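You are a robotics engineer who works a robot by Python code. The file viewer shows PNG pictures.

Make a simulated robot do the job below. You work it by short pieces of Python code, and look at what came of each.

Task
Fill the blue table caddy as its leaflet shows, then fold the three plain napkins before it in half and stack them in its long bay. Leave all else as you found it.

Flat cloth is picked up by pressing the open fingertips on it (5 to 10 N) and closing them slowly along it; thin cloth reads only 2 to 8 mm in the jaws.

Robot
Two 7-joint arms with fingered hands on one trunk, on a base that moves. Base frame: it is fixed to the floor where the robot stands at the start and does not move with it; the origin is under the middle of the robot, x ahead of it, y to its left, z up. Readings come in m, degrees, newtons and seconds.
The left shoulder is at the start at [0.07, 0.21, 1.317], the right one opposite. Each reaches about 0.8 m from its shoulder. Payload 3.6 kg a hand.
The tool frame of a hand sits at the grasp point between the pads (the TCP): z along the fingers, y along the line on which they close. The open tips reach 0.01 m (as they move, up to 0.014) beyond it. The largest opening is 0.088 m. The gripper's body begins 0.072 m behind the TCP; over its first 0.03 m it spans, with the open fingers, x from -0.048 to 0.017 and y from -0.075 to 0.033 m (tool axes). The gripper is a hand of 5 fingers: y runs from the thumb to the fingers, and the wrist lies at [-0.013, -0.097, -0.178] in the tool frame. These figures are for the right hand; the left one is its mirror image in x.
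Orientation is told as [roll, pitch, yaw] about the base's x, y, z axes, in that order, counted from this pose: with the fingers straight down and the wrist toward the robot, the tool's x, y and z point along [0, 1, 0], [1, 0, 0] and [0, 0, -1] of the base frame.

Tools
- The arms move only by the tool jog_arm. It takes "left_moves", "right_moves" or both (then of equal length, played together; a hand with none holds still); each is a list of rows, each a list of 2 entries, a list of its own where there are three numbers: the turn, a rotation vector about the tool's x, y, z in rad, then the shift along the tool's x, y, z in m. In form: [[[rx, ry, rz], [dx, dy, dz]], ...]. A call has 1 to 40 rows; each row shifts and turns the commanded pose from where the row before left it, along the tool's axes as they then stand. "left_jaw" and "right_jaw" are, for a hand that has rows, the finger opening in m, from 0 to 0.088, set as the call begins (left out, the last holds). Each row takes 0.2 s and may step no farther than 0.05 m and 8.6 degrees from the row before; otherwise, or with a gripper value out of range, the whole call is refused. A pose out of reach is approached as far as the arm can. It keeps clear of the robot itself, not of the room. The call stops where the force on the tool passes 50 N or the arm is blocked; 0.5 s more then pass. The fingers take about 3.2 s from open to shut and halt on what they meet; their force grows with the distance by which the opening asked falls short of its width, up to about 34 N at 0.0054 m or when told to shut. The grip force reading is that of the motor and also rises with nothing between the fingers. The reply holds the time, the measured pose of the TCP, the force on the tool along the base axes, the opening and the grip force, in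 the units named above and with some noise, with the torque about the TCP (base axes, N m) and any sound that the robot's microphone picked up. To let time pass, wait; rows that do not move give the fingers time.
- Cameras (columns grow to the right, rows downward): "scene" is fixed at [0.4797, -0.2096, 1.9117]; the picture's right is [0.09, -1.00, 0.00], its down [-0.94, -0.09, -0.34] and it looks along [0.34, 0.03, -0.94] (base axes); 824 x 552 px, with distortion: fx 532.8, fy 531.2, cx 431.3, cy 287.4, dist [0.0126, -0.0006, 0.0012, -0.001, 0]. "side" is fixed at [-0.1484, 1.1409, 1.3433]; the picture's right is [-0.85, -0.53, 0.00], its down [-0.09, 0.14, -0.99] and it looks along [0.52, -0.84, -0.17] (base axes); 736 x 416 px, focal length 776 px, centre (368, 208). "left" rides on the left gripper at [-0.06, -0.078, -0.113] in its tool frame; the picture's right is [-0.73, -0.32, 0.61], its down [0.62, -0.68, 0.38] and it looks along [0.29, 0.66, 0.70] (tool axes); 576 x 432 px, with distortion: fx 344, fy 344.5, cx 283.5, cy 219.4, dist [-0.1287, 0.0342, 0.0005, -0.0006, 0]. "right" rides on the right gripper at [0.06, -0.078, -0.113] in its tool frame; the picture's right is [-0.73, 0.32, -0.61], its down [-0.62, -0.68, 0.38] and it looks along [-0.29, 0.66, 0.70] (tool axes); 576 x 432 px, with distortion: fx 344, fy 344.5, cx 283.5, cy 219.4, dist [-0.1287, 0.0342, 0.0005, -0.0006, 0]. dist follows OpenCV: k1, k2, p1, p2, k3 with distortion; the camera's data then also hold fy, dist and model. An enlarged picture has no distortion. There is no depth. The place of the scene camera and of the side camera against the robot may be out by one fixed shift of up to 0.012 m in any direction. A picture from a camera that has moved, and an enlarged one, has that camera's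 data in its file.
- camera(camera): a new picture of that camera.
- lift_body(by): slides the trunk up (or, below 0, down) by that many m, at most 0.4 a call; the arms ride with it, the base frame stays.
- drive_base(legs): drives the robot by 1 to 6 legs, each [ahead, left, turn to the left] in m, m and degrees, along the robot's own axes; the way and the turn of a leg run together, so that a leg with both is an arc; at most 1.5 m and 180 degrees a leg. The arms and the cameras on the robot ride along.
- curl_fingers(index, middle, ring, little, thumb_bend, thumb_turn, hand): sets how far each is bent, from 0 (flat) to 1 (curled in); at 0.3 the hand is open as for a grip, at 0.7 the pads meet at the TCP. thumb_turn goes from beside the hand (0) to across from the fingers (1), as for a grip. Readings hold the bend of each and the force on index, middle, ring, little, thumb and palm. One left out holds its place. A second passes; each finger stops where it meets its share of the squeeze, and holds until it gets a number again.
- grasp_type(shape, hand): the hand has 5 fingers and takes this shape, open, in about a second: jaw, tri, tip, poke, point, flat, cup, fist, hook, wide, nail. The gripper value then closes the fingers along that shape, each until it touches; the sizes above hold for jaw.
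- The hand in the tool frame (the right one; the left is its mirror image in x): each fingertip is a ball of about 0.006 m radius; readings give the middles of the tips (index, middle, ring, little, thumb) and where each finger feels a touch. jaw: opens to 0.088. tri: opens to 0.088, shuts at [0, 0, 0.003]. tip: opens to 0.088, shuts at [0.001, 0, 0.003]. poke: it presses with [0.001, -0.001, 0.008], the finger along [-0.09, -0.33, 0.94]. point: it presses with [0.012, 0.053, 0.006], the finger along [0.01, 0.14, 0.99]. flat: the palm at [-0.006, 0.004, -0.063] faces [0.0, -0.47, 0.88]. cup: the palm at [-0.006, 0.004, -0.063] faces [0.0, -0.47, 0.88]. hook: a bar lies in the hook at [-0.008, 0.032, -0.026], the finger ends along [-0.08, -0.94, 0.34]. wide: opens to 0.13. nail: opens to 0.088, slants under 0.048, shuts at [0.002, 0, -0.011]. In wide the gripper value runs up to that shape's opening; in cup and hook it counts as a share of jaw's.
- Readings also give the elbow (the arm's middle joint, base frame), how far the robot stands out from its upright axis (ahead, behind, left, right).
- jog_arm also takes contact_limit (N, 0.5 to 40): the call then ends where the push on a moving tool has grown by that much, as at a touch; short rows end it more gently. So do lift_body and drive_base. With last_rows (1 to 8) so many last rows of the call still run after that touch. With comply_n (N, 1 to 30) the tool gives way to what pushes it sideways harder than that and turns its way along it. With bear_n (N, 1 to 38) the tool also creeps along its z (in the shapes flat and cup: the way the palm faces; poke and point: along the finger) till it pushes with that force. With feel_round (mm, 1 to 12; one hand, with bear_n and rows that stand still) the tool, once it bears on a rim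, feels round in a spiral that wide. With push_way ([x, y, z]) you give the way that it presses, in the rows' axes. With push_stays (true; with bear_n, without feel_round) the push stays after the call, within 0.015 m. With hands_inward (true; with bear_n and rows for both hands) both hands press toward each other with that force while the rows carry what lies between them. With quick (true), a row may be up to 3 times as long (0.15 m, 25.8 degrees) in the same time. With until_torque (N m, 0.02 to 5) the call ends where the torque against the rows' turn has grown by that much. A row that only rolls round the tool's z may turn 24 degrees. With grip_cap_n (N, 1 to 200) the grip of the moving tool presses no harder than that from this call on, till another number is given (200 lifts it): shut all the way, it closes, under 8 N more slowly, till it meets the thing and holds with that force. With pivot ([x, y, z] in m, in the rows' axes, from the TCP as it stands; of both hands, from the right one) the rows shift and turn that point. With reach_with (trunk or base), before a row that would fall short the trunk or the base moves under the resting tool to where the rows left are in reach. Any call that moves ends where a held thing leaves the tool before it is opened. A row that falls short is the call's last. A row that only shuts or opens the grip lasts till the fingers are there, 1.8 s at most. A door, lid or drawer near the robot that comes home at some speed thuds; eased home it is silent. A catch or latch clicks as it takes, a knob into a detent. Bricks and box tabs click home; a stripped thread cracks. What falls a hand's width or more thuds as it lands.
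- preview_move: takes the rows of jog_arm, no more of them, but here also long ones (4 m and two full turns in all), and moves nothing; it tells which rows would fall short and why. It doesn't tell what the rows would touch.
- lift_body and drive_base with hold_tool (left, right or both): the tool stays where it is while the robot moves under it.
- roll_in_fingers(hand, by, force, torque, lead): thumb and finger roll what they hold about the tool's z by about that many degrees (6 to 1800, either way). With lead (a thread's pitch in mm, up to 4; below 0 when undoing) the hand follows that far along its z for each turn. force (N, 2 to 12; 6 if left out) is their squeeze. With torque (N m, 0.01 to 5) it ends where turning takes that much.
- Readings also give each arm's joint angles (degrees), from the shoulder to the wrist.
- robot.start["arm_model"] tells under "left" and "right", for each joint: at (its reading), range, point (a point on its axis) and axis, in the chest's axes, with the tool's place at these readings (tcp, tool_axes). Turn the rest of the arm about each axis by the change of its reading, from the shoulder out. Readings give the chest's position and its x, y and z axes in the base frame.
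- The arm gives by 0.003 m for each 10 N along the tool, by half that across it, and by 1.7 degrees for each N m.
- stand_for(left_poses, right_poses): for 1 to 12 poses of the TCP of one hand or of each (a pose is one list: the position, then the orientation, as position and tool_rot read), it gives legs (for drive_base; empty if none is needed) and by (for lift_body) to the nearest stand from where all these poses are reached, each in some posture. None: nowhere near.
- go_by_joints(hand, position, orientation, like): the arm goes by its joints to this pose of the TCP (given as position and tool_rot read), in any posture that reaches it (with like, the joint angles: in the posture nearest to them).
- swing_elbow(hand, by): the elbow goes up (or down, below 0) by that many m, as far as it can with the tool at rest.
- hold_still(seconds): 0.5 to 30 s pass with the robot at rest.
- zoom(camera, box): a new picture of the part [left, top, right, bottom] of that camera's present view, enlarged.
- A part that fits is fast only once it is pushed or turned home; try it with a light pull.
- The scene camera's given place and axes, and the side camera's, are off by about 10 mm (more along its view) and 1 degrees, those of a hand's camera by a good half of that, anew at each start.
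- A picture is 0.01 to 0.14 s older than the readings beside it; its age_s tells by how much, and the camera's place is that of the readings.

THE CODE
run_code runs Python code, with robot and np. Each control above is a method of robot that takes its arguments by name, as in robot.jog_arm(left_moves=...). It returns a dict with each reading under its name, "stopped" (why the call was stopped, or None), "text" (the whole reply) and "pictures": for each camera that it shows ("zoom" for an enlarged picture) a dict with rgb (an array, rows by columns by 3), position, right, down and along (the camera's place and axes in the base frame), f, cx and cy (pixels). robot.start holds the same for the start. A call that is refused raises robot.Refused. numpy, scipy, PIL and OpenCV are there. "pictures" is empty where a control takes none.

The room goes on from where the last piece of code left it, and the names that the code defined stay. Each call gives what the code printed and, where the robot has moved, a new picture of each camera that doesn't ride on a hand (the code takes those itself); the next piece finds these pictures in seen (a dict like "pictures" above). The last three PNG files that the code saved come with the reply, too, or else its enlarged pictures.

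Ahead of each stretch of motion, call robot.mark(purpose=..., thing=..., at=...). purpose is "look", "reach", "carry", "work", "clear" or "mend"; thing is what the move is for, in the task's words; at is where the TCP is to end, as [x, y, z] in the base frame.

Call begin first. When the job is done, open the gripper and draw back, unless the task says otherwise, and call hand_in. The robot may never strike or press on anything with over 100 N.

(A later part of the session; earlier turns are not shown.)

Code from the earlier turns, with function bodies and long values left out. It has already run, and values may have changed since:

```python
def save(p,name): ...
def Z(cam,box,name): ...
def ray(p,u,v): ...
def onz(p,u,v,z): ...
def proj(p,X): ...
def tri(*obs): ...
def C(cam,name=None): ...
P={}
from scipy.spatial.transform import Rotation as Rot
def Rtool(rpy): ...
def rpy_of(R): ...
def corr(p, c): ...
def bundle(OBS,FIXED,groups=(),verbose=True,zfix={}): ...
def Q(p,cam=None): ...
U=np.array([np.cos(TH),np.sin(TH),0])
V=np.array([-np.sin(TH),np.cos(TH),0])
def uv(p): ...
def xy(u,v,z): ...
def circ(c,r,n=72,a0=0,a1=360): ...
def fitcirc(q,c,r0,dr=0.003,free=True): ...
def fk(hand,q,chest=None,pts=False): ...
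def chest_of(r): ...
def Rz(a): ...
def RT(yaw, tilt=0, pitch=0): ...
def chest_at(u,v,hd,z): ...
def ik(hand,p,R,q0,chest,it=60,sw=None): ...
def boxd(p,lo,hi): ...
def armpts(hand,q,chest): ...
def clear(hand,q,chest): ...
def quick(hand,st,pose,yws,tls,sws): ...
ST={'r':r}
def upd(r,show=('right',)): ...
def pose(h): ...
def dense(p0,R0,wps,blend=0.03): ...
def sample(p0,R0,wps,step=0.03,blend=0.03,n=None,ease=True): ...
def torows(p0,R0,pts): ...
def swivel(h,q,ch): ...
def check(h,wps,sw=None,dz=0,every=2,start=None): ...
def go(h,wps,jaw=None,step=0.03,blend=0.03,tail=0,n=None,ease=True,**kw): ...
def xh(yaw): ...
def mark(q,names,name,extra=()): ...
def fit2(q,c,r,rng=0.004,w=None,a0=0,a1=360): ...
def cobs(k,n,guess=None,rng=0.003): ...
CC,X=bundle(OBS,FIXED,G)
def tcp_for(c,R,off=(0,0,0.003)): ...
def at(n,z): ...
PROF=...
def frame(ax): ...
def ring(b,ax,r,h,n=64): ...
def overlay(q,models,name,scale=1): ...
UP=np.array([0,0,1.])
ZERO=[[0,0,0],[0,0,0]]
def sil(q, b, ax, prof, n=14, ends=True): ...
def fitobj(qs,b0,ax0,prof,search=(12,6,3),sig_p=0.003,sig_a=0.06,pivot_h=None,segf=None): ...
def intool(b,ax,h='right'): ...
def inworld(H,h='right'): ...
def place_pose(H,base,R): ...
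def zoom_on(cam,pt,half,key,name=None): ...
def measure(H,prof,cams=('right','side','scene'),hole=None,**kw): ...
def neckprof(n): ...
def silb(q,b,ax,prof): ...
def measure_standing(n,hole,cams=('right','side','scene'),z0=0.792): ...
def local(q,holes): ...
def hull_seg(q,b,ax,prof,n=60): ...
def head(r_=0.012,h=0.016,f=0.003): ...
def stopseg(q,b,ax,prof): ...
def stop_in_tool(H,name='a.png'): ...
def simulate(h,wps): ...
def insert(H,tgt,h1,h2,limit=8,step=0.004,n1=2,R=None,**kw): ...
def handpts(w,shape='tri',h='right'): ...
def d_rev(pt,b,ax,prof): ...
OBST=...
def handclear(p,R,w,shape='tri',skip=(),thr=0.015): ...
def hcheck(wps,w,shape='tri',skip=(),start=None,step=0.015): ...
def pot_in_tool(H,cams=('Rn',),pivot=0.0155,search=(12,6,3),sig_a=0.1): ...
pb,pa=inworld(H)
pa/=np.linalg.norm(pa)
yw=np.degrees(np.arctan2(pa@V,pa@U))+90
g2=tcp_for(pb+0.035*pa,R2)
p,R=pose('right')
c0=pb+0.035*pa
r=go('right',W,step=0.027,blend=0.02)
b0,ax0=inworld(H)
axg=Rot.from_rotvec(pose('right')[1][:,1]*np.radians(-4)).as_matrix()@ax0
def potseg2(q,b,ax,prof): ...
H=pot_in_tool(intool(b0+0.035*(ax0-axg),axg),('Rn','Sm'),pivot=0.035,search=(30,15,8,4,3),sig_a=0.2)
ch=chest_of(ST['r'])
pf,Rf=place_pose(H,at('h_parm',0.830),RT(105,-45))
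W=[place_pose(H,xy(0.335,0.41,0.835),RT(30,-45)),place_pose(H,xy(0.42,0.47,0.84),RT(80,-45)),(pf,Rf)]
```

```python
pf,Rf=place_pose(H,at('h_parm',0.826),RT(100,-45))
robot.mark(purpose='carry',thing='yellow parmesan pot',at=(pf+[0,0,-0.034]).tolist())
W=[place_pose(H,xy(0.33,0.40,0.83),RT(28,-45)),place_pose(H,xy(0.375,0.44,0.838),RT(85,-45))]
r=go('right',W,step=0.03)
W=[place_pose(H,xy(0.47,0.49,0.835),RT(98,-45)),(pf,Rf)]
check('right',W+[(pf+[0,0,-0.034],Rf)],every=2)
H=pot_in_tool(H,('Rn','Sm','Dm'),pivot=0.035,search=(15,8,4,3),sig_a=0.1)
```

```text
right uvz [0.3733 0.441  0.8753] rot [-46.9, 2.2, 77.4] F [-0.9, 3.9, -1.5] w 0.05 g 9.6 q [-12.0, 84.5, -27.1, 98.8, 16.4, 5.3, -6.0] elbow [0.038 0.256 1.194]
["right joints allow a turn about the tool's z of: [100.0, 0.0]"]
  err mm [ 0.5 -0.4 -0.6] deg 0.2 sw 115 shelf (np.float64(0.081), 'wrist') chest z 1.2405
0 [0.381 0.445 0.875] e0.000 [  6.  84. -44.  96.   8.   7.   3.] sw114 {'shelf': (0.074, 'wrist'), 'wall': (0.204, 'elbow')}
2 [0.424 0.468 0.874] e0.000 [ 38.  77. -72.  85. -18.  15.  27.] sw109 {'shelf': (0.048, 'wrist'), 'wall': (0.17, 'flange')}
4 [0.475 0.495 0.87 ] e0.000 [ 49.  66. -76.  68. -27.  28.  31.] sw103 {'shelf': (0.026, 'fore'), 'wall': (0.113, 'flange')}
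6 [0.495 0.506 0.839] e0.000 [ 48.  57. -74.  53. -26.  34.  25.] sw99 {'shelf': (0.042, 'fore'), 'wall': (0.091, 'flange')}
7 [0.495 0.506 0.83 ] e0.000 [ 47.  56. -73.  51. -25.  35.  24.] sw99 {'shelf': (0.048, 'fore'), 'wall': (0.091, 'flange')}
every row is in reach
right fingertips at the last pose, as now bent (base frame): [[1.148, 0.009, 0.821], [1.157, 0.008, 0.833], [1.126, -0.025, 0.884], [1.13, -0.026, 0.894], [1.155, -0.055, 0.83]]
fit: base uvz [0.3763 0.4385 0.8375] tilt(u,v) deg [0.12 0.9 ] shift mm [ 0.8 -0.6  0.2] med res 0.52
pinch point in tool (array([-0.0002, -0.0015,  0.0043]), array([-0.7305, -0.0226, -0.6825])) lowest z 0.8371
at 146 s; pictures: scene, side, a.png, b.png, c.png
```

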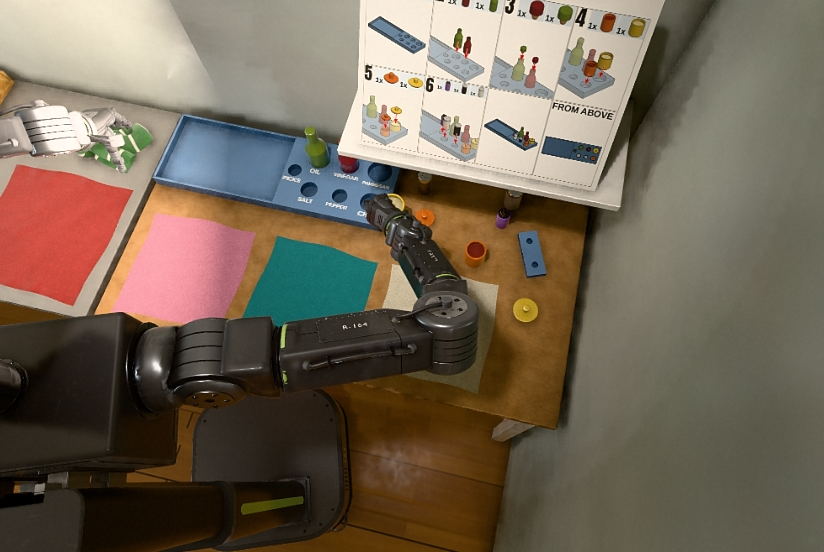

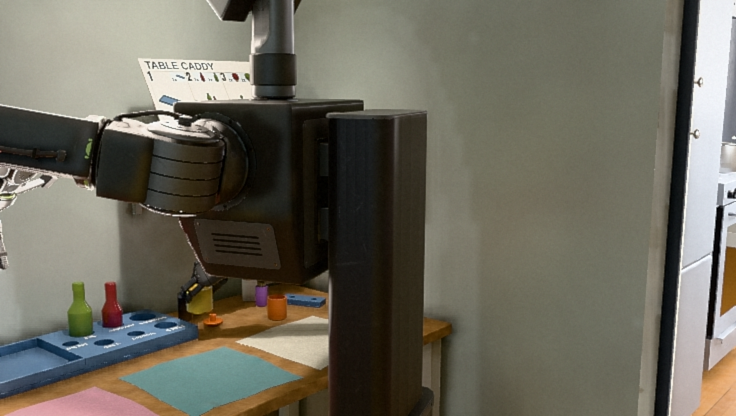

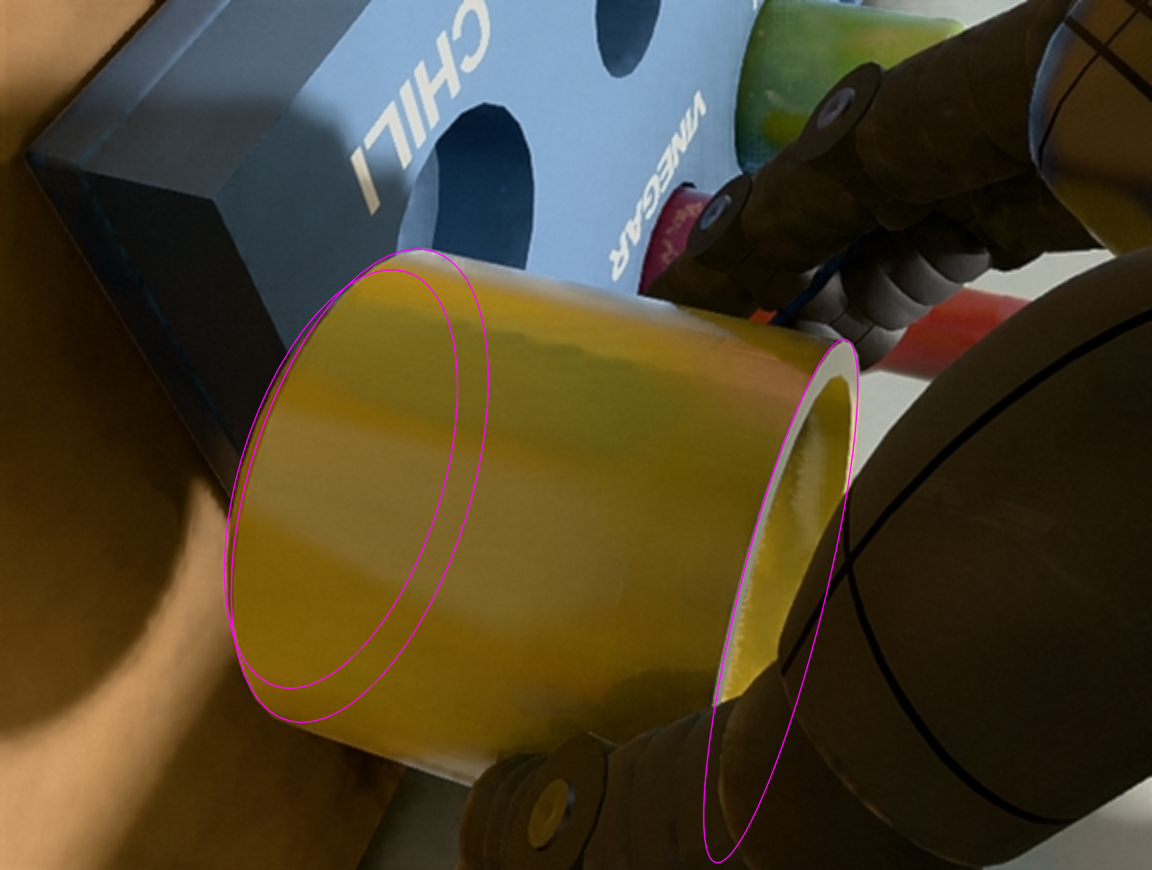

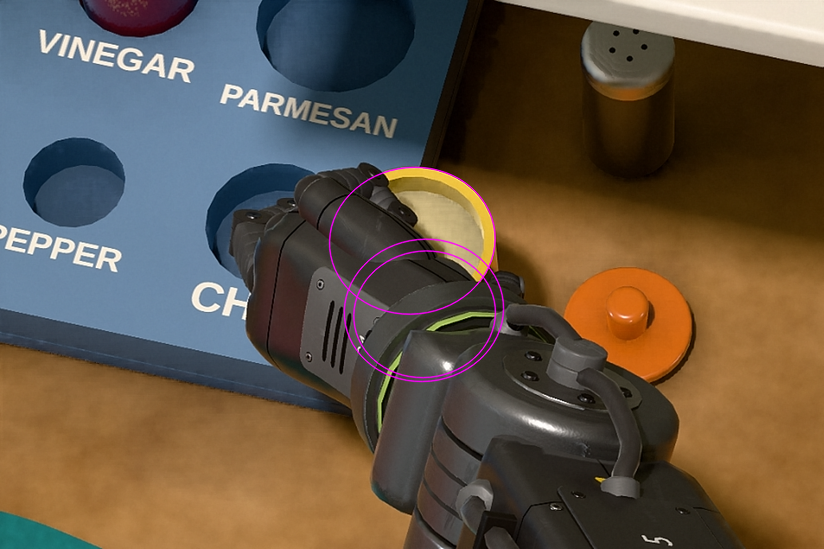

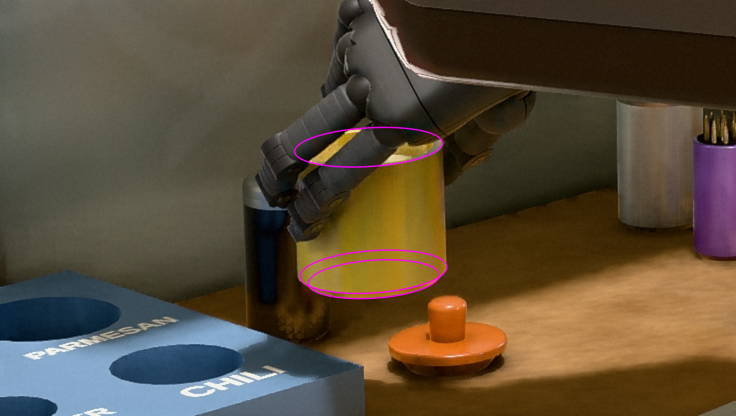

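```python
p,R=pose('right'); ch=chest_of(ST['r']); q=np.array(ST['r']['right_joint angles'])
for sw in range(113,50,-4):
    q,e=ik('right',p,R,q,ch,sw=sw); print(sw,q.round(),round(fk('right',q,ch,True)[2][3][2],3))
```

```text
113 [-13.  83. -25.  98.   3.   5.   7.] 1.188
109 [-20.  81. -15.  98. -30.   6.  37.] 1.177
105 [-23.  78.  -9.  98. -51.   8.  56.] 1.165
101 [-25.  75.  -5.  98. -64.  11.  66.] 1.153
97 [-26.  72.  -2.  98. -72.  14.  72.] 1.141
93 [-26.  69.   1.  98. -77.  17.  75.] 1.129
89 [-25.  66.   3.  98. -82.  20.  77.] 1.116
85 [-25.  63.   6.  98. -85.  23.  78.] 1.104
81 [-24.  60.   8.  98. -88.  26.  78.] 1.092
77 [-23.  57.  10.  98. -91.  29.  78.] 1.08
73 [-22.  54.  12.  98. -93.  32.  78.] 1.068
69 [-21.  51.  13.  98. -95.  35.  78.] 1.057
65 [-20.  49.  15.  98. -97.  38.  77.] 1.045
61 [-19.  46.  17.  98. -99.  41.  76.] 1.034
57 [ -18.   43.   19.   98. -101.   44.   76.] 1.024
53 [ -16.   40.   21.   98. -103.   47.   75.] 1.014
at 146 s; pictures: none, as the robot has not moved
```

```python
Wb=[place_pose(H,xy(0.385,0.447,0.838),RT(66,-45))]
q=np.array(ST['r']['right_joint angles'])
for pp,RR in sample(p,R,Wb,step=0.01): q,e=ik('right',pp,RR,q,ch,sw=113)
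print(q.round())
for sw in range(109,55,-4): q,e=ik('right',pp,RR,q,ch,sw=sw)
print(q.round())
robot.mark(purpose='mend',thing='yellow parmesan pot',at=Wb[0][0].tolist())
r=go('right',Wb,step=0.025)
if r['right_joint angles'][5]<-4:
    r=upd(robot.swing_elbow(hand='right',by=1.04-r['right_elbow'][2]))
    pf,Rf=place_pose(H,at('h_parm',0.824),RT(100,-45))
    W=[place_pose(H,xy(0.47,0.49,0.835),RT(94,-45)),(pf,Rf)]
    check('right',W+[(pf+[0,0,-0.032],Rf)],every=2)
```

```text
[  25.   83.  -65.  105.  162.   21. -138.]
[ -24.   44.   14.  108.  164.   16. -172.]
right uvz [0.3816 0.4497 0.8761] rot [-47.0, 1.1, 58.0] F [-0.7, 3.6, -1.7] w 0.05 g 10.6 q [-19.8, 69.2, -8.2, 106.2, 14.0, -20.9, -5.9] elbow [0.006 0.263 1.125]
["right joints allow a turn about the tool's z of: [80.0, -160.0]"]
  err mm [-1.1 -0.1  0.3] deg 0.3 sw 92 shelf (np.float64(0.091), 'wrist') chest z 1.2405
right uvz [0.3819 0.4499 0.8756] rot [-47.0, 1.1, 58.0] F [-0.2, 3.4, -1.7] w 0.05 g 9.8 q [-19.4, 47.7, 9.0, 106.1, 39.8, -31.9, -52.1] elbow [-0.041  0.305  1.039]
0 [0.387 0.453 0.875] e0.000 [-18.  50.   6. 104.  43. -30. -54.] sw67 {'shelf': (0.085, 'wrist'), 'wall': (0.223, 'flange')}
2 [0.419 0.468 0.874] e0.000 [ -5.  63. -13.  94.  70. -19. -72.] sw82 {'shelf': (0.06, 'wrist'), 'wall': (0.187, 'flange')}
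4 [0.456 0.486 0.873] e0.000 [  11.   59.  -20.   79.  102.  -32. -113.] sw75 {'shelf': (0.045, 'wrist'), 'wall': (0.14, 'flange')}
6 [0.492 0.505 0.856] e0.000 [  26.   48.  -22.   58.  106.  -48. -134.] sw61 {'shelf': (0.059, 'fore'), 'wall': (0.094, 'flange')}
8 [0.494 0.506 0.83 ] e0.000 [  28.   44.  -21.   51.  107.  -49. -140.] sw58 {'shelf': (0.08, 'fore'), 'wall': (0.092, 'flange')}
every row is in reach
right fingertips at the last pose, as now bent (base frame): [[1.147, 0.009, 0.821], [1.157, 0.009, 0.832], [1.126, -0.025, 0.883], [1.129, -0.026, 0.893], [1.155, -0.054, 0.829]]
at 149 s; pictures: scene, side
```

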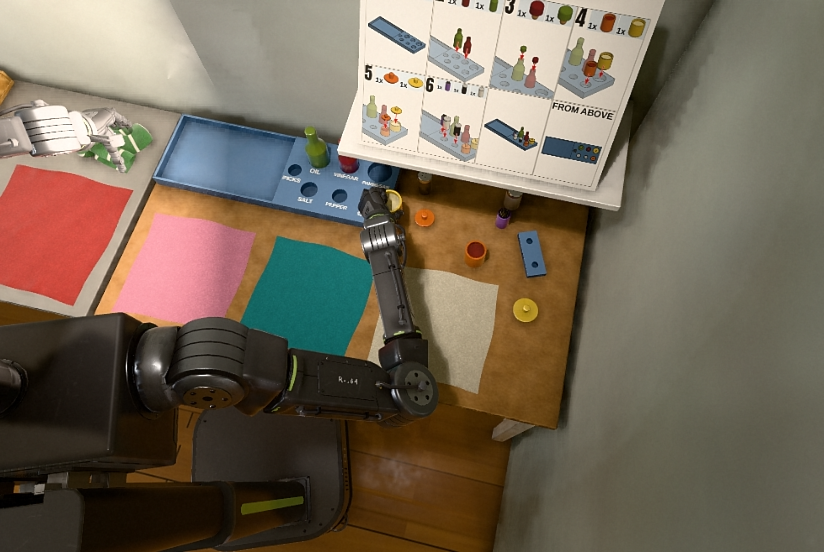

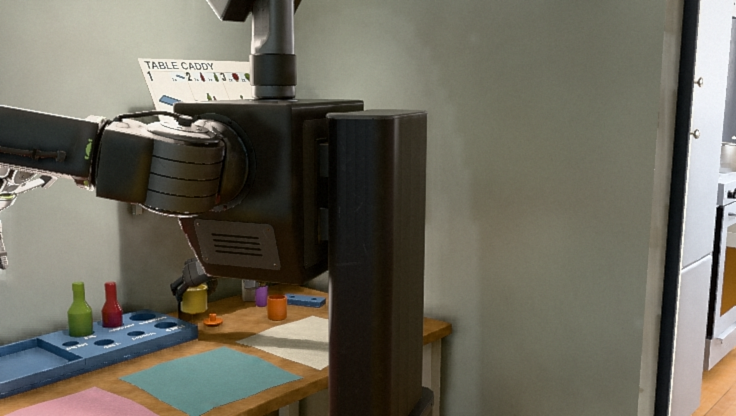

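```python
robot.mark(purpose='carry',thing='yellow parmesan pot',at=(pf+[0,0,-0.032]).tolist())
r=go('right',W,step=0.025)
H=pot_in_tool(H,('Rn','Dm'),pivot=0.035,search=(10,5,3),sig_a=0.05)
print('base - hole',((uv(inworld(H)[0])-uv(X['h_parm']))*1000).round(1))
local(Q('Rn'),['h_parm']); local(Q('Dm'),['h_parm']);
for k,nm in (('Rn','a'),('Dm','b')): overlay(Q(k),[(*inworld(H),PROF['ypot']),(X['h_parm'],UP,[(0.029,0)])],nm+'.png',2 if k=='Rn' else 1)
```

```text
right uvz [0.4932 0.5061 0.8618] rot [-46.9, 1.3, 92.5] F [-1.0, 2.8, -1.4] w 0.049 g 9.7 q [24.9, 47.2, -18.2, 59.5, 102.6, -49.5, -132.0] elbow [0.102 0.369 1.058]
["right joints allow a turn about the tool's z of: [360.0, -210.0]"]
  err mm [-0.5  0.1  0. ] deg 0.2 sw 59 shelf (np.float64(0.054), 'fore') chest z 1.2414
fit: base uvz [0.4962 0.5054 0.8238] tilt(u,v) deg [1.42 0.09] shift mm [ 0.3  0.3 -0.2] med res 0.59
pinch point in tool (array([-0.0003, -0.0012,  0.0047]), array([-0.7466, -0.0256, -0.6648])) lowest z 0.8232
base - hole [-1.1  0.5 11.8]
h_parm [ 0.9 -0.9  0. ] r 0.0293 1.49
h_parm [-0.1  0.1  0. ] r 0.029 2.11
at 152 s; pictures: scene, side, a.png, b.png
```

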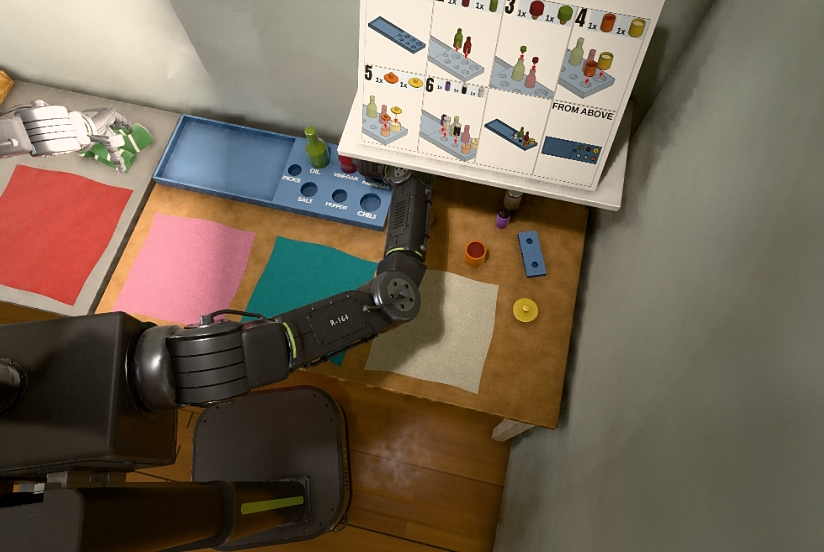

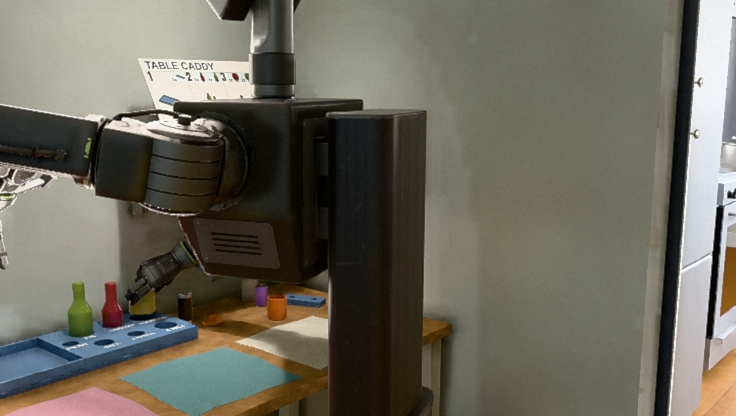

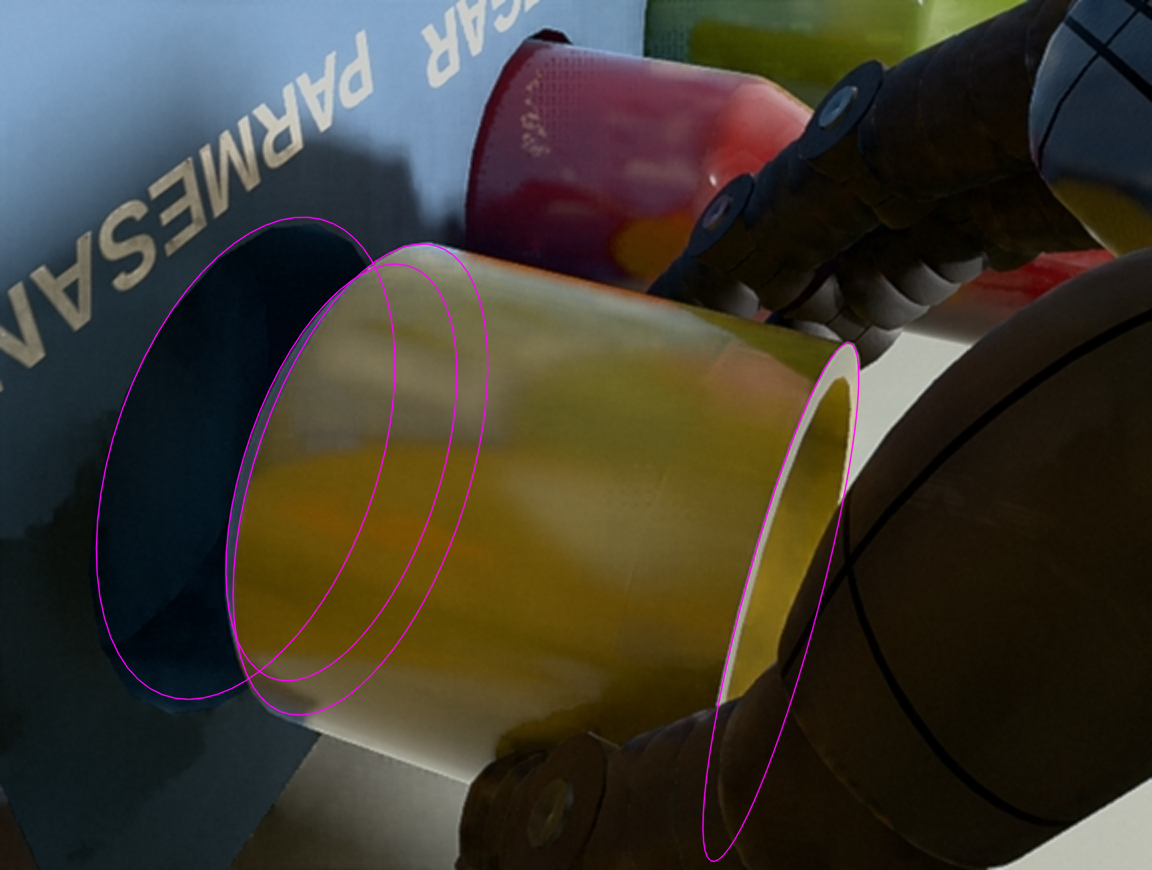

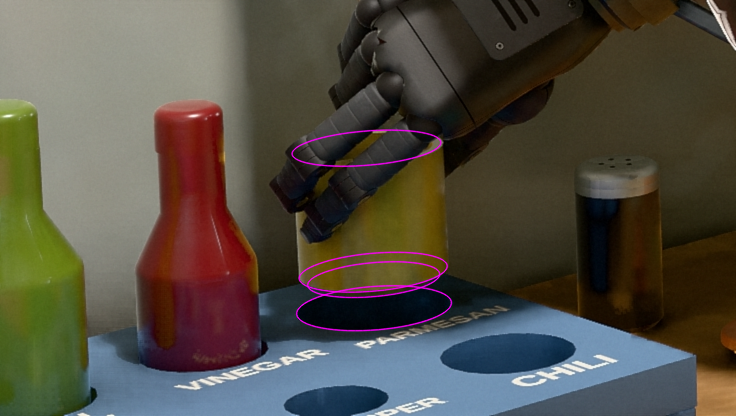

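```python
b,ax=inworld(H); H=intool(b,(ax+UP)/np.linalg.norm(ax+UP))
tgt=at('h_parm',0.792)+(0.7*U-0.8*V)*1e-3
r=insert(H,tgt,0.026,-0.004,limit=5,step=0.005,n1=2)
P['Rn']=robot.zoom(camera='right',box=[130,140,390,350])['pictures']['zoom']; zoom_on('side',tgt+[0,0,0.04],36,'Dm')
for k,nm in (('Rn','a'),('Dm','b')): overlay(Q(k),[(*inworld(H),PROF['ypot'][2:])],nm+'.png',2 if k=='Rn' else 1)
```

```text
STOPPED: stopped in row 9 (right hand): the force on the tool changed by as much as was asked; the commanded pose now lies on the row's line, as far along as the tool got
right uvz [0.4943 0.5048 0.8288] rot [-47.3, 1.2, 92.4] F [-1.5, 2.4, 0.4] w 0.0493 g 9.6 q [26.3, 42.8, -16.9, 51.0, 103.6, -50.3, -140.4] elbow [0.107 0.389 1.047]
["right joints allow a turn about the tool's z of: [140.0, -220.0]", "stopped in row 9 (right hand): the force on the tool changed by as much as was asked; the commanded pose now lies on the row's line, as far along as the tool got"]
held base - target mm [-0.4  0.1 -1.2]
at 154 s; pictures: scene, side, a.png, b.png
```

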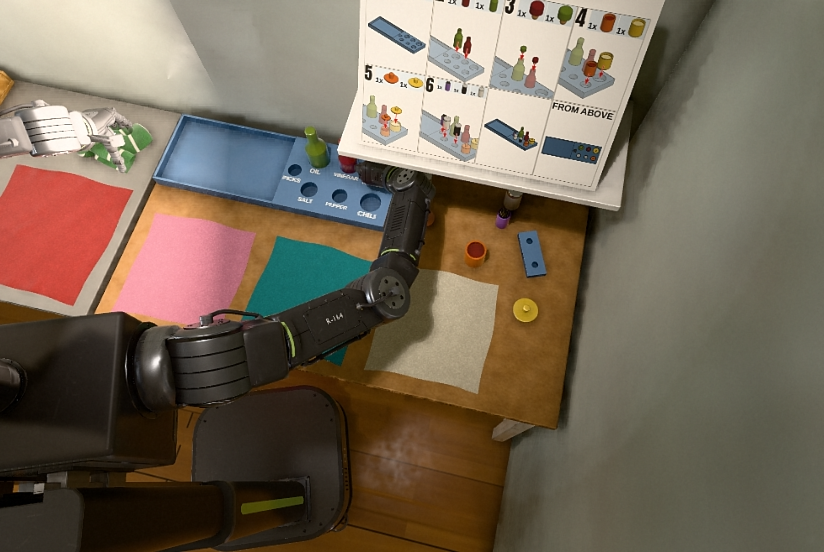

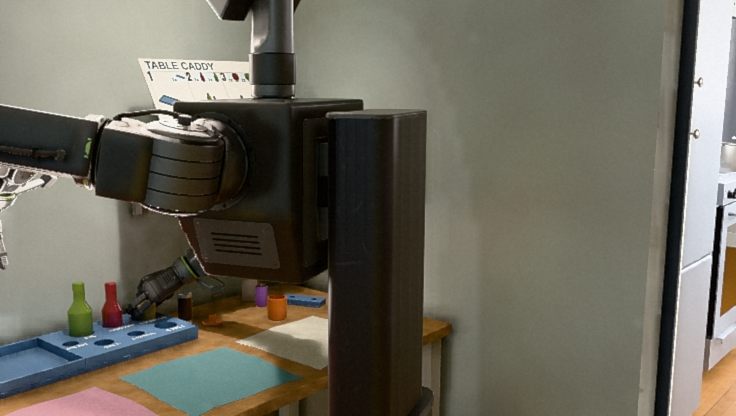

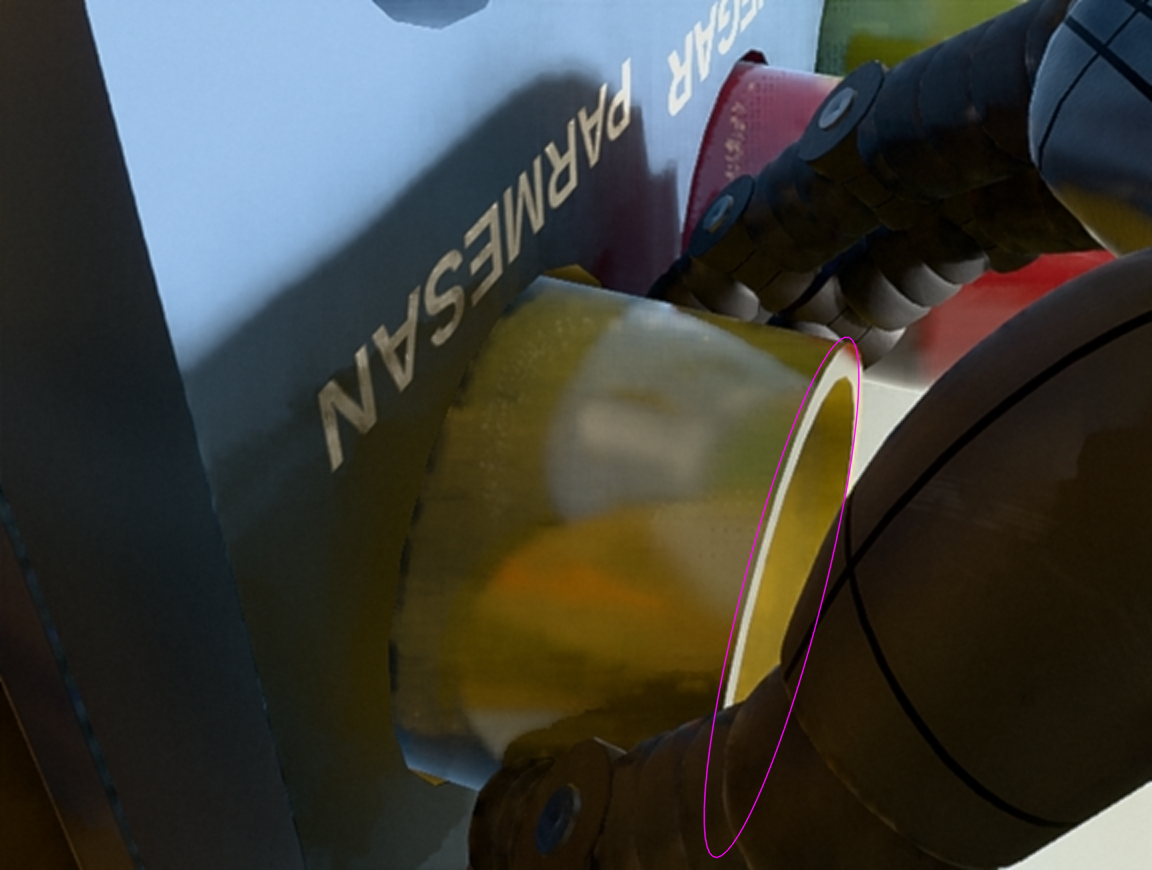

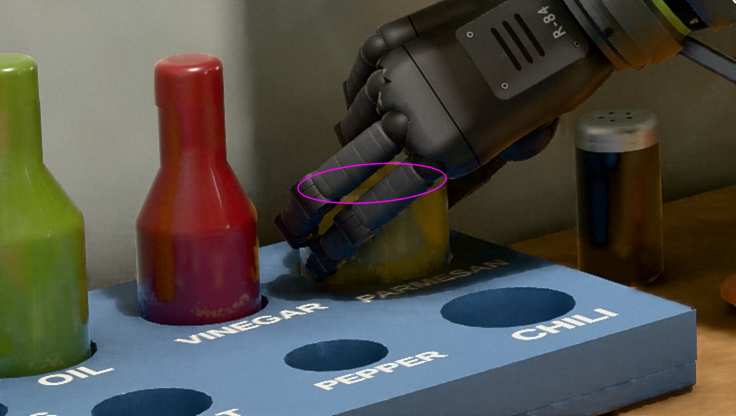

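```python
p,R=pose('right')
robot.mark(purpose='clear',thing='yellow parmesan pot',at=(p+[-0.03,0,0.04]).tolist())
r=upd(robot.jog_arm(right_moves=[ZERO],right_jaw=0.064))
OBST['ypot']=(at('h_parm',0.792),UP,PROF['ypot'])
PROF['opot']=[(0.0203,0),(0.0233,0.003),(0.0233,0.0526)]
Ro=RT(20,-35); go_=tcp_for(at('opot_top',0.817),Ro,(0,-0.001,0.003))
W=[(p+0.022*xh(100)+[0,0,0.036],R),(xy(0.42,0.47,0.878),RT(62,-38)),(xy(0.34,0.34,0.87),RT(30,-35)),(go_+0.016*xh(20)+[0,0,0.036],Ro),(go_,Ro)]
check('right',W,every=2); hcheck(W,0.064,step=0.025)
```

```text
right uvz [0.4945 0.505  0.8285] rot [-47.3, 1.3, 92.5] F [-1.2, 2.8, -0.3] w 0.0638 g 0.0 q [26.4, 42.7, -16.9, 50.9, 103.6, -50.3, -140.5] elbow [0.108 0.39  1.047]
["right joints allow a turn about the tool's z of: [140.0, -220.0]"]
0 [0.49  0.504 0.836] e0.000 [  25.   44.  -17.   53.  103.  -50. -139.] sw56 {'shelf': (0.078, 'fore'), 'wall': (0.096, 'flange')}
2 [0.468 0.498 0.866] e0.000 [  16.   51.  -16.   70.  102.  -44. -124.] sw64 {'shelf': (0.052, 'wrist'), 'wall': (0.121, 'flange')}
4 [0.45  0.488 0.87 ] e0.000 [  9.  58. -19.  82.  91. -29. -96.] sw74 {'shelf': (0.044, 'wrist'), 'wall': (0.146, 'flange')}
6 [0.433 0.477 0.875] e0.000 [  4.  63. -19.  92.  61. -25. -54.] sw80 {'shelf': (0.041, 'wrist'), 'wall': (0.167, 'flange')}
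8 [0.411 0.456 0.877] e0.000 [ -6.  59.  -7.  99.  40. -33. -29.] sw74 {'shelf': (0.047, 'wrist'), 'wall': (0.189, 'flange')}
10 [0.381 0.406 0.874] e0.000 [-19.  56.   6. 104.  29. -38. -17.] sw73 {'shelf': (0.071, 'wrist'), 'wall': (0.218, 'flange')}
12 [0.351 0.357 0.871] e0.000 [-28.  50.  17. 107.  23. -44. -10.] sw70 {'shelf': (0.092, 'wrist'), 'wall': (0.232, 'elbow')}
14 [0.337 0.303 0.864] e0.000 [-31.  48.  23. 104.  22. -44.  -8.] sw69 {'shelf': (0.102, 'wrist'), 'wall': (0.233, 'elbow')}
16 [0.335 0.253 0.846] e0.000 [-31.  48.  25.  96.  22. -40.  -8.] sw70 {'shelf': (0.111, 'wrist'), 'wall': (0.233, 'elbow')}
18 [0.339 0.242 0.819] e0.000 [-28.  47.  21.  89.  22. -35.  -9.] sw71 {'shelf': (0.127, 'wrist'), 'wall': (0.239, 'elbow')}
every row is in reach
right fingertips at the last pose, as now bent (base frame): [[0.999, -0.251, 0.812], [1.001, -0.262, 0.82], [0.954, -0.254, 0.87], [0.955, -0.259, 0.881], [0.925, -0.272, 0.818]]
[0.482 0.503 0.849] {'ypot': (7, 'thumb'), 'red': (14, 'middle')}
[0.471 0.5   0.864] {}
[0.463 0.495 0.867] {}
[0.456 0.491 0.869] {}
[0.448 0.486 0.871] {}
[0.441 0.482 0.873] {}
[0.433 0.478 0.875] {}
[0.425 0.473 0.877] {}
[0.416 0.463 0.878] {}
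[0.404 0.443 0.876] {}
[0.391 0.422 0.875] {}
[0.378 0.402 0.874] {}
[0.365 0.381 0.873] {}
[0.352 0.36  0.871] {}
[0.341 0.338 0.869] {}
[0.338 0.315 0.866] {}
[0.336 0.291 0.861] {}
[0.334 0.267 0.857] {}
[0.335 0.251 0.842] {'opot': (11, 'thumb')}
[0.339 0.242 0.819] {'opot': (7, 'thumb')}
at 156 s; pictures: scene, side
```

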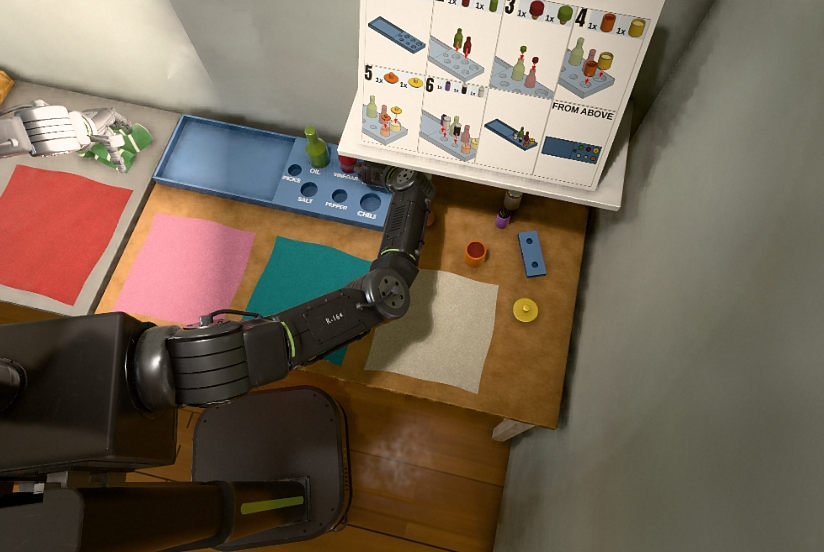

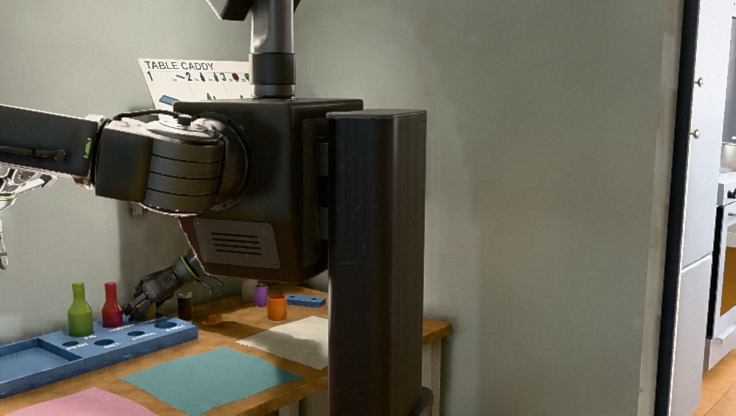

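```python
robot.mark(purpose='reach',thing='orange chili pot',at=go_.tolist())
r=go('right',W,step=0.028,blend=0.02)
def obj_in_tool(H,name,cams=('Rn',),pivot=0.036,search=(12,6,3),sig_a=0.05,sig_p=0.002,seg=None,box=(130,140,390,350)):
    P['Rn']=robot.zoom(camera='right',box=list(box))['pictures']['zoom']; b0,ax0=inworld(H); prof=PROF[name]
    if 'Dm' in cams: zoom_on('side',b0+0.027*ax0,30,'Dm')
    if 'Sm' in cams: zoom_on('scene',b0+0.027*ax0,42,'Sm')
    b,ax=fitobj([Q(k) for k in cams],b0,ax0,prof,search=search,sig_p=sig_p,sig_a=sig_a,pivot_h=pivot,segf=seg or potseg2)
    print('pinch point in tool',intool(b+pivot*ax,ax),'lowest z',min(ring(b,ax,r_,h_)[:,2].min() for r_,h_ in prof).round(4))
    for k,nm in zip(cams,'abc'): overlay(Q(k),[(b,ax,prof)],nm+'.png',2 if k=='Rn' else 1)
    return intool(b,ax)
H=obj_in_tool(intool(at('opot_top',0.7808),UP),'opot',sig_a=0.001,sig_p=0.0005)
```

```text
right uvz [0.338  0.2419 0.8196] rot [-35.0, -0.2, 12.2] F [0.0, 2.5, -0.1] w 0.064 g 0.1 q [-26.1, 43.6, 23.9, 89.7, 22.9, -36.3, -14.5] elbow [-0.072  0.304  1.038]
["right joints allow a turn about the tool's z of: [220.0, -200.0]"]
  err mm [-0.7 -0.1  0.1] deg 0.2 sw 66 shelf (np.float64(0.128), 'wrist') chest z 1.2415
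fit: base uvz [0.3394 0.2399 0.7795] tilt(u,v) deg [-0.23  0.1 ] shift mm [ 0.8 -0.2 -1.3] med res 0.36
pinch point in tool (array([0.0005, 0.0004, 0.0046]), array([-0.5712,  0.0003, -0.8208])) lowest z 0.7795
at 161 s; pictures: scene, side, a.png
```

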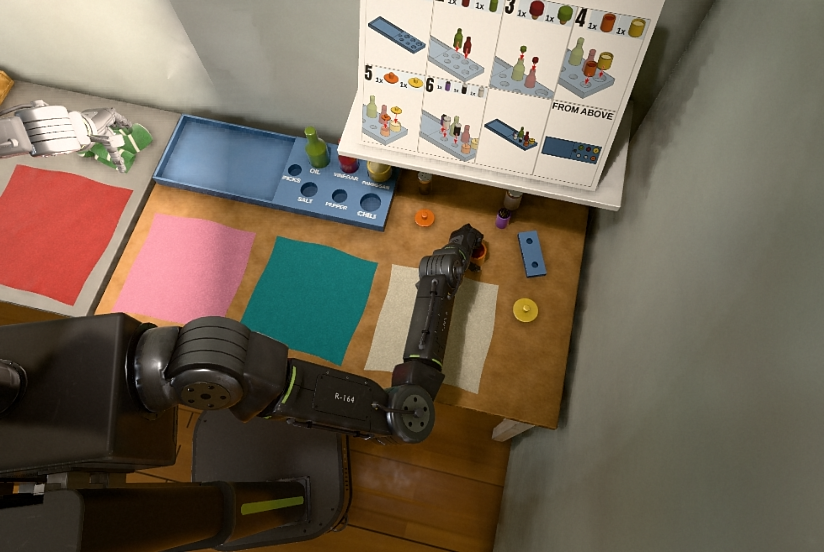

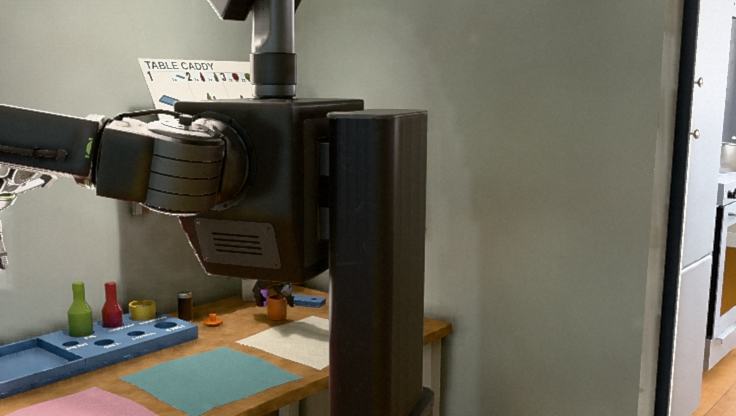

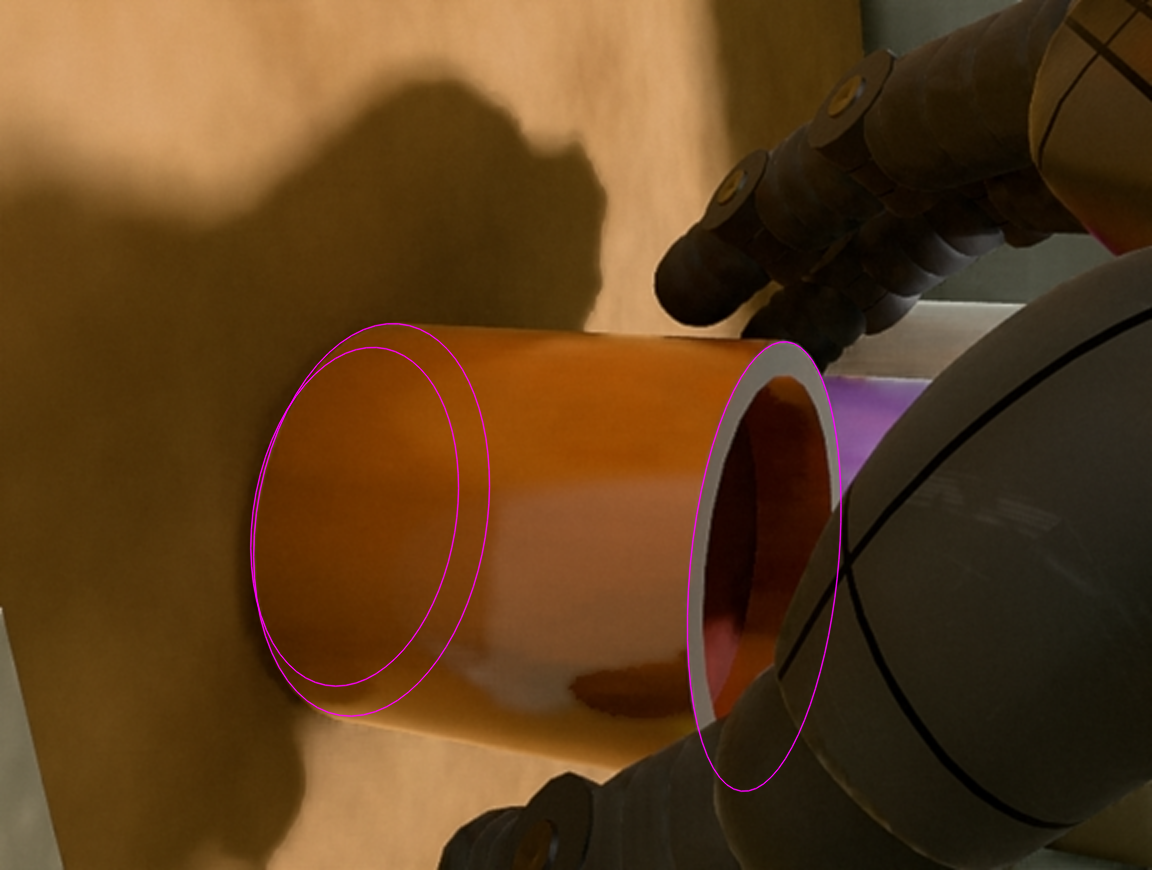

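```python
r=upd(robot.jog_arm(right_moves=[ZERO]*2,right_jaw=0.0,grip_cap_n=10)); print(r['right_fingertips'],r['right_finger forces'])
H=obj_in_tool(H,'opot',sig_a=0.01,sig_p=0.001)
p,R=pose('right')
pf,Rf=place_pose(H,at('h_chili',0.824),RT(30,-35))
robot.mark(purpose='carry',thing='orange chili pot',at=(pf+[0,0,-0.032]).tolist())
W=[(p+[0,0,0.04]+0.008*V,R),place_pose(H,xy(0.36,0.38,0.84),RT(26,-35))]
r=go('right',W,step=0.028)
H=obj_in_tool(H,'opot',('Rn','Sm'),sig_a=0.1)
b,ax=inworld(H)
if b[2]>0.835 and ax[2]>0.99:
    pf,Rf=place_pose(H,at('h_chili',0.823),RT(30,-35))
    W=[place_pose(H,xy(0.405,0.49,0.838),RT(30,-35)),(pf,Rf)]
    print(simulate('right',W)); hcheck([(pf+[0,0,-0.031],Rf)],0.058,skip=('opot',),start=(pf,Rf))
    r=go('right',W,step=0.025)
    H=obj_in_tool(H,'opot',('Rn','Dm','Sm'),sig_a=0.05)
    print('base - hole',((uv(inworld(H)[0])-uv(X['h_chili']))*1000).round(1))
    ds=local(Q('Rn'),['h_chili'])
```

```text
right uvz [0.3383 0.2422 0.8194] rot [-35.1, -0.2, 12.2] F [0.1, 2.5, 0.2] w 0.0405 g 10.0 q [-26.1, 43.5, 23.9, 89.7, 22.8, -36.2, -14.5] elbow [-0.072  0.305  1.037]
["right joints allow a turn about the tool's z of: [220.0, -200.0]"]
[[0.0071, 0.0261, 0.0024], [-0.0063, 0.0258, 0.0029], [-0.021, -0.0063, -0.0525], [-0.0314, -0.0062, -0.0567], [0.0006, -0.0269, 0.0031]] [5.0, 5.0, 0.1, 0.1, 9.6, 0.0]
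fit: base uvz [0.3395 0.24   0.7795] tilt(u,v) deg [-0.13  0.16] shift mm [-0.1 -0.1  0.2] med res 0.44
pinch point in tool (array([0.0003, 0.0003, 0.0045]), array([-0.5722,  0.0024, -0.8201])) lowest z 0.7794
right uvz [0.3582 0.3814 0.8793] rot [-34.8, 0.1, 18.3] F [0.2, 2.4, -1.3] w 0.0403 g 9.9 q [-17.3, 41.5, 14.6, 110.1, 13.5, -57.4, -7.8] elbow [-0.048  0.326  1.018]
["right joints allow a turn about the tool's z of: [240.0, -90.0]"]
  err mm [-0.5 -0.5 -0.6] deg 0.3 sw 54 shelf (np.float64(0.077), 'wrist') chest z 1.2414
fit: base uvz [0.3596 0.3792 0.8395] tilt(u,v) deg [-0.39 -0.09] shift mm [-0.2 -0.3  0.1] med res 0.37
pinch point in tool (array([0.0001, 0.0001, 0.0045]), array([-0.5694, -0.0085, -0.822 ])) lowest z 0.8394
(np.float64(0.045), np.float64(39.221977380925104), np.float64(5.888196241763835e-06), array([  6.,  32.,  -6., 101.,   2., -63.,  -7.]))
[0.41  0.507 0.852] {}
[0.41  0.507 0.842] {}
[0.41  0.507 0.832] {'caddy': (7, 'index')}
right uvz [0.41   0.5075 0.8629] rot [-34.9, 0.3, 22.4] F [0.1, 2.8, -0.9] w 0.0403 g 9.6 q [4.9, 32.0, -5.5, 101.4, 1.5, -63.4, -6.7] elbow [0.021 0.403 0.983]
["right joints allow a turn about the tool's z of: [120.0, -140.0]"]
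  err mm [-0.2  0.5  0.1] deg 0.3 sw 39 shelf (np.float64(0.055), 'wrist') chest z 1.2414
fit: base uvz [0.4115 0.5056 0.8228] tilt(u,v) deg [ 0.13 -0.21] shift mm [ 0.3  0.1 -0.4] med res 0.47
pinch point in tool (array([0.0003, 0.0004, 0.0048]), array([-0.5756, -0.0051, -0.8177])) lowest z 0.8227
base - hole [ 0.   0.8 10.9]
h_chili [-0.1 -0.5  0. ] r 0.0248 2.03
at 167 s; pictures: scene, side, a.png, b.png, c.png
```

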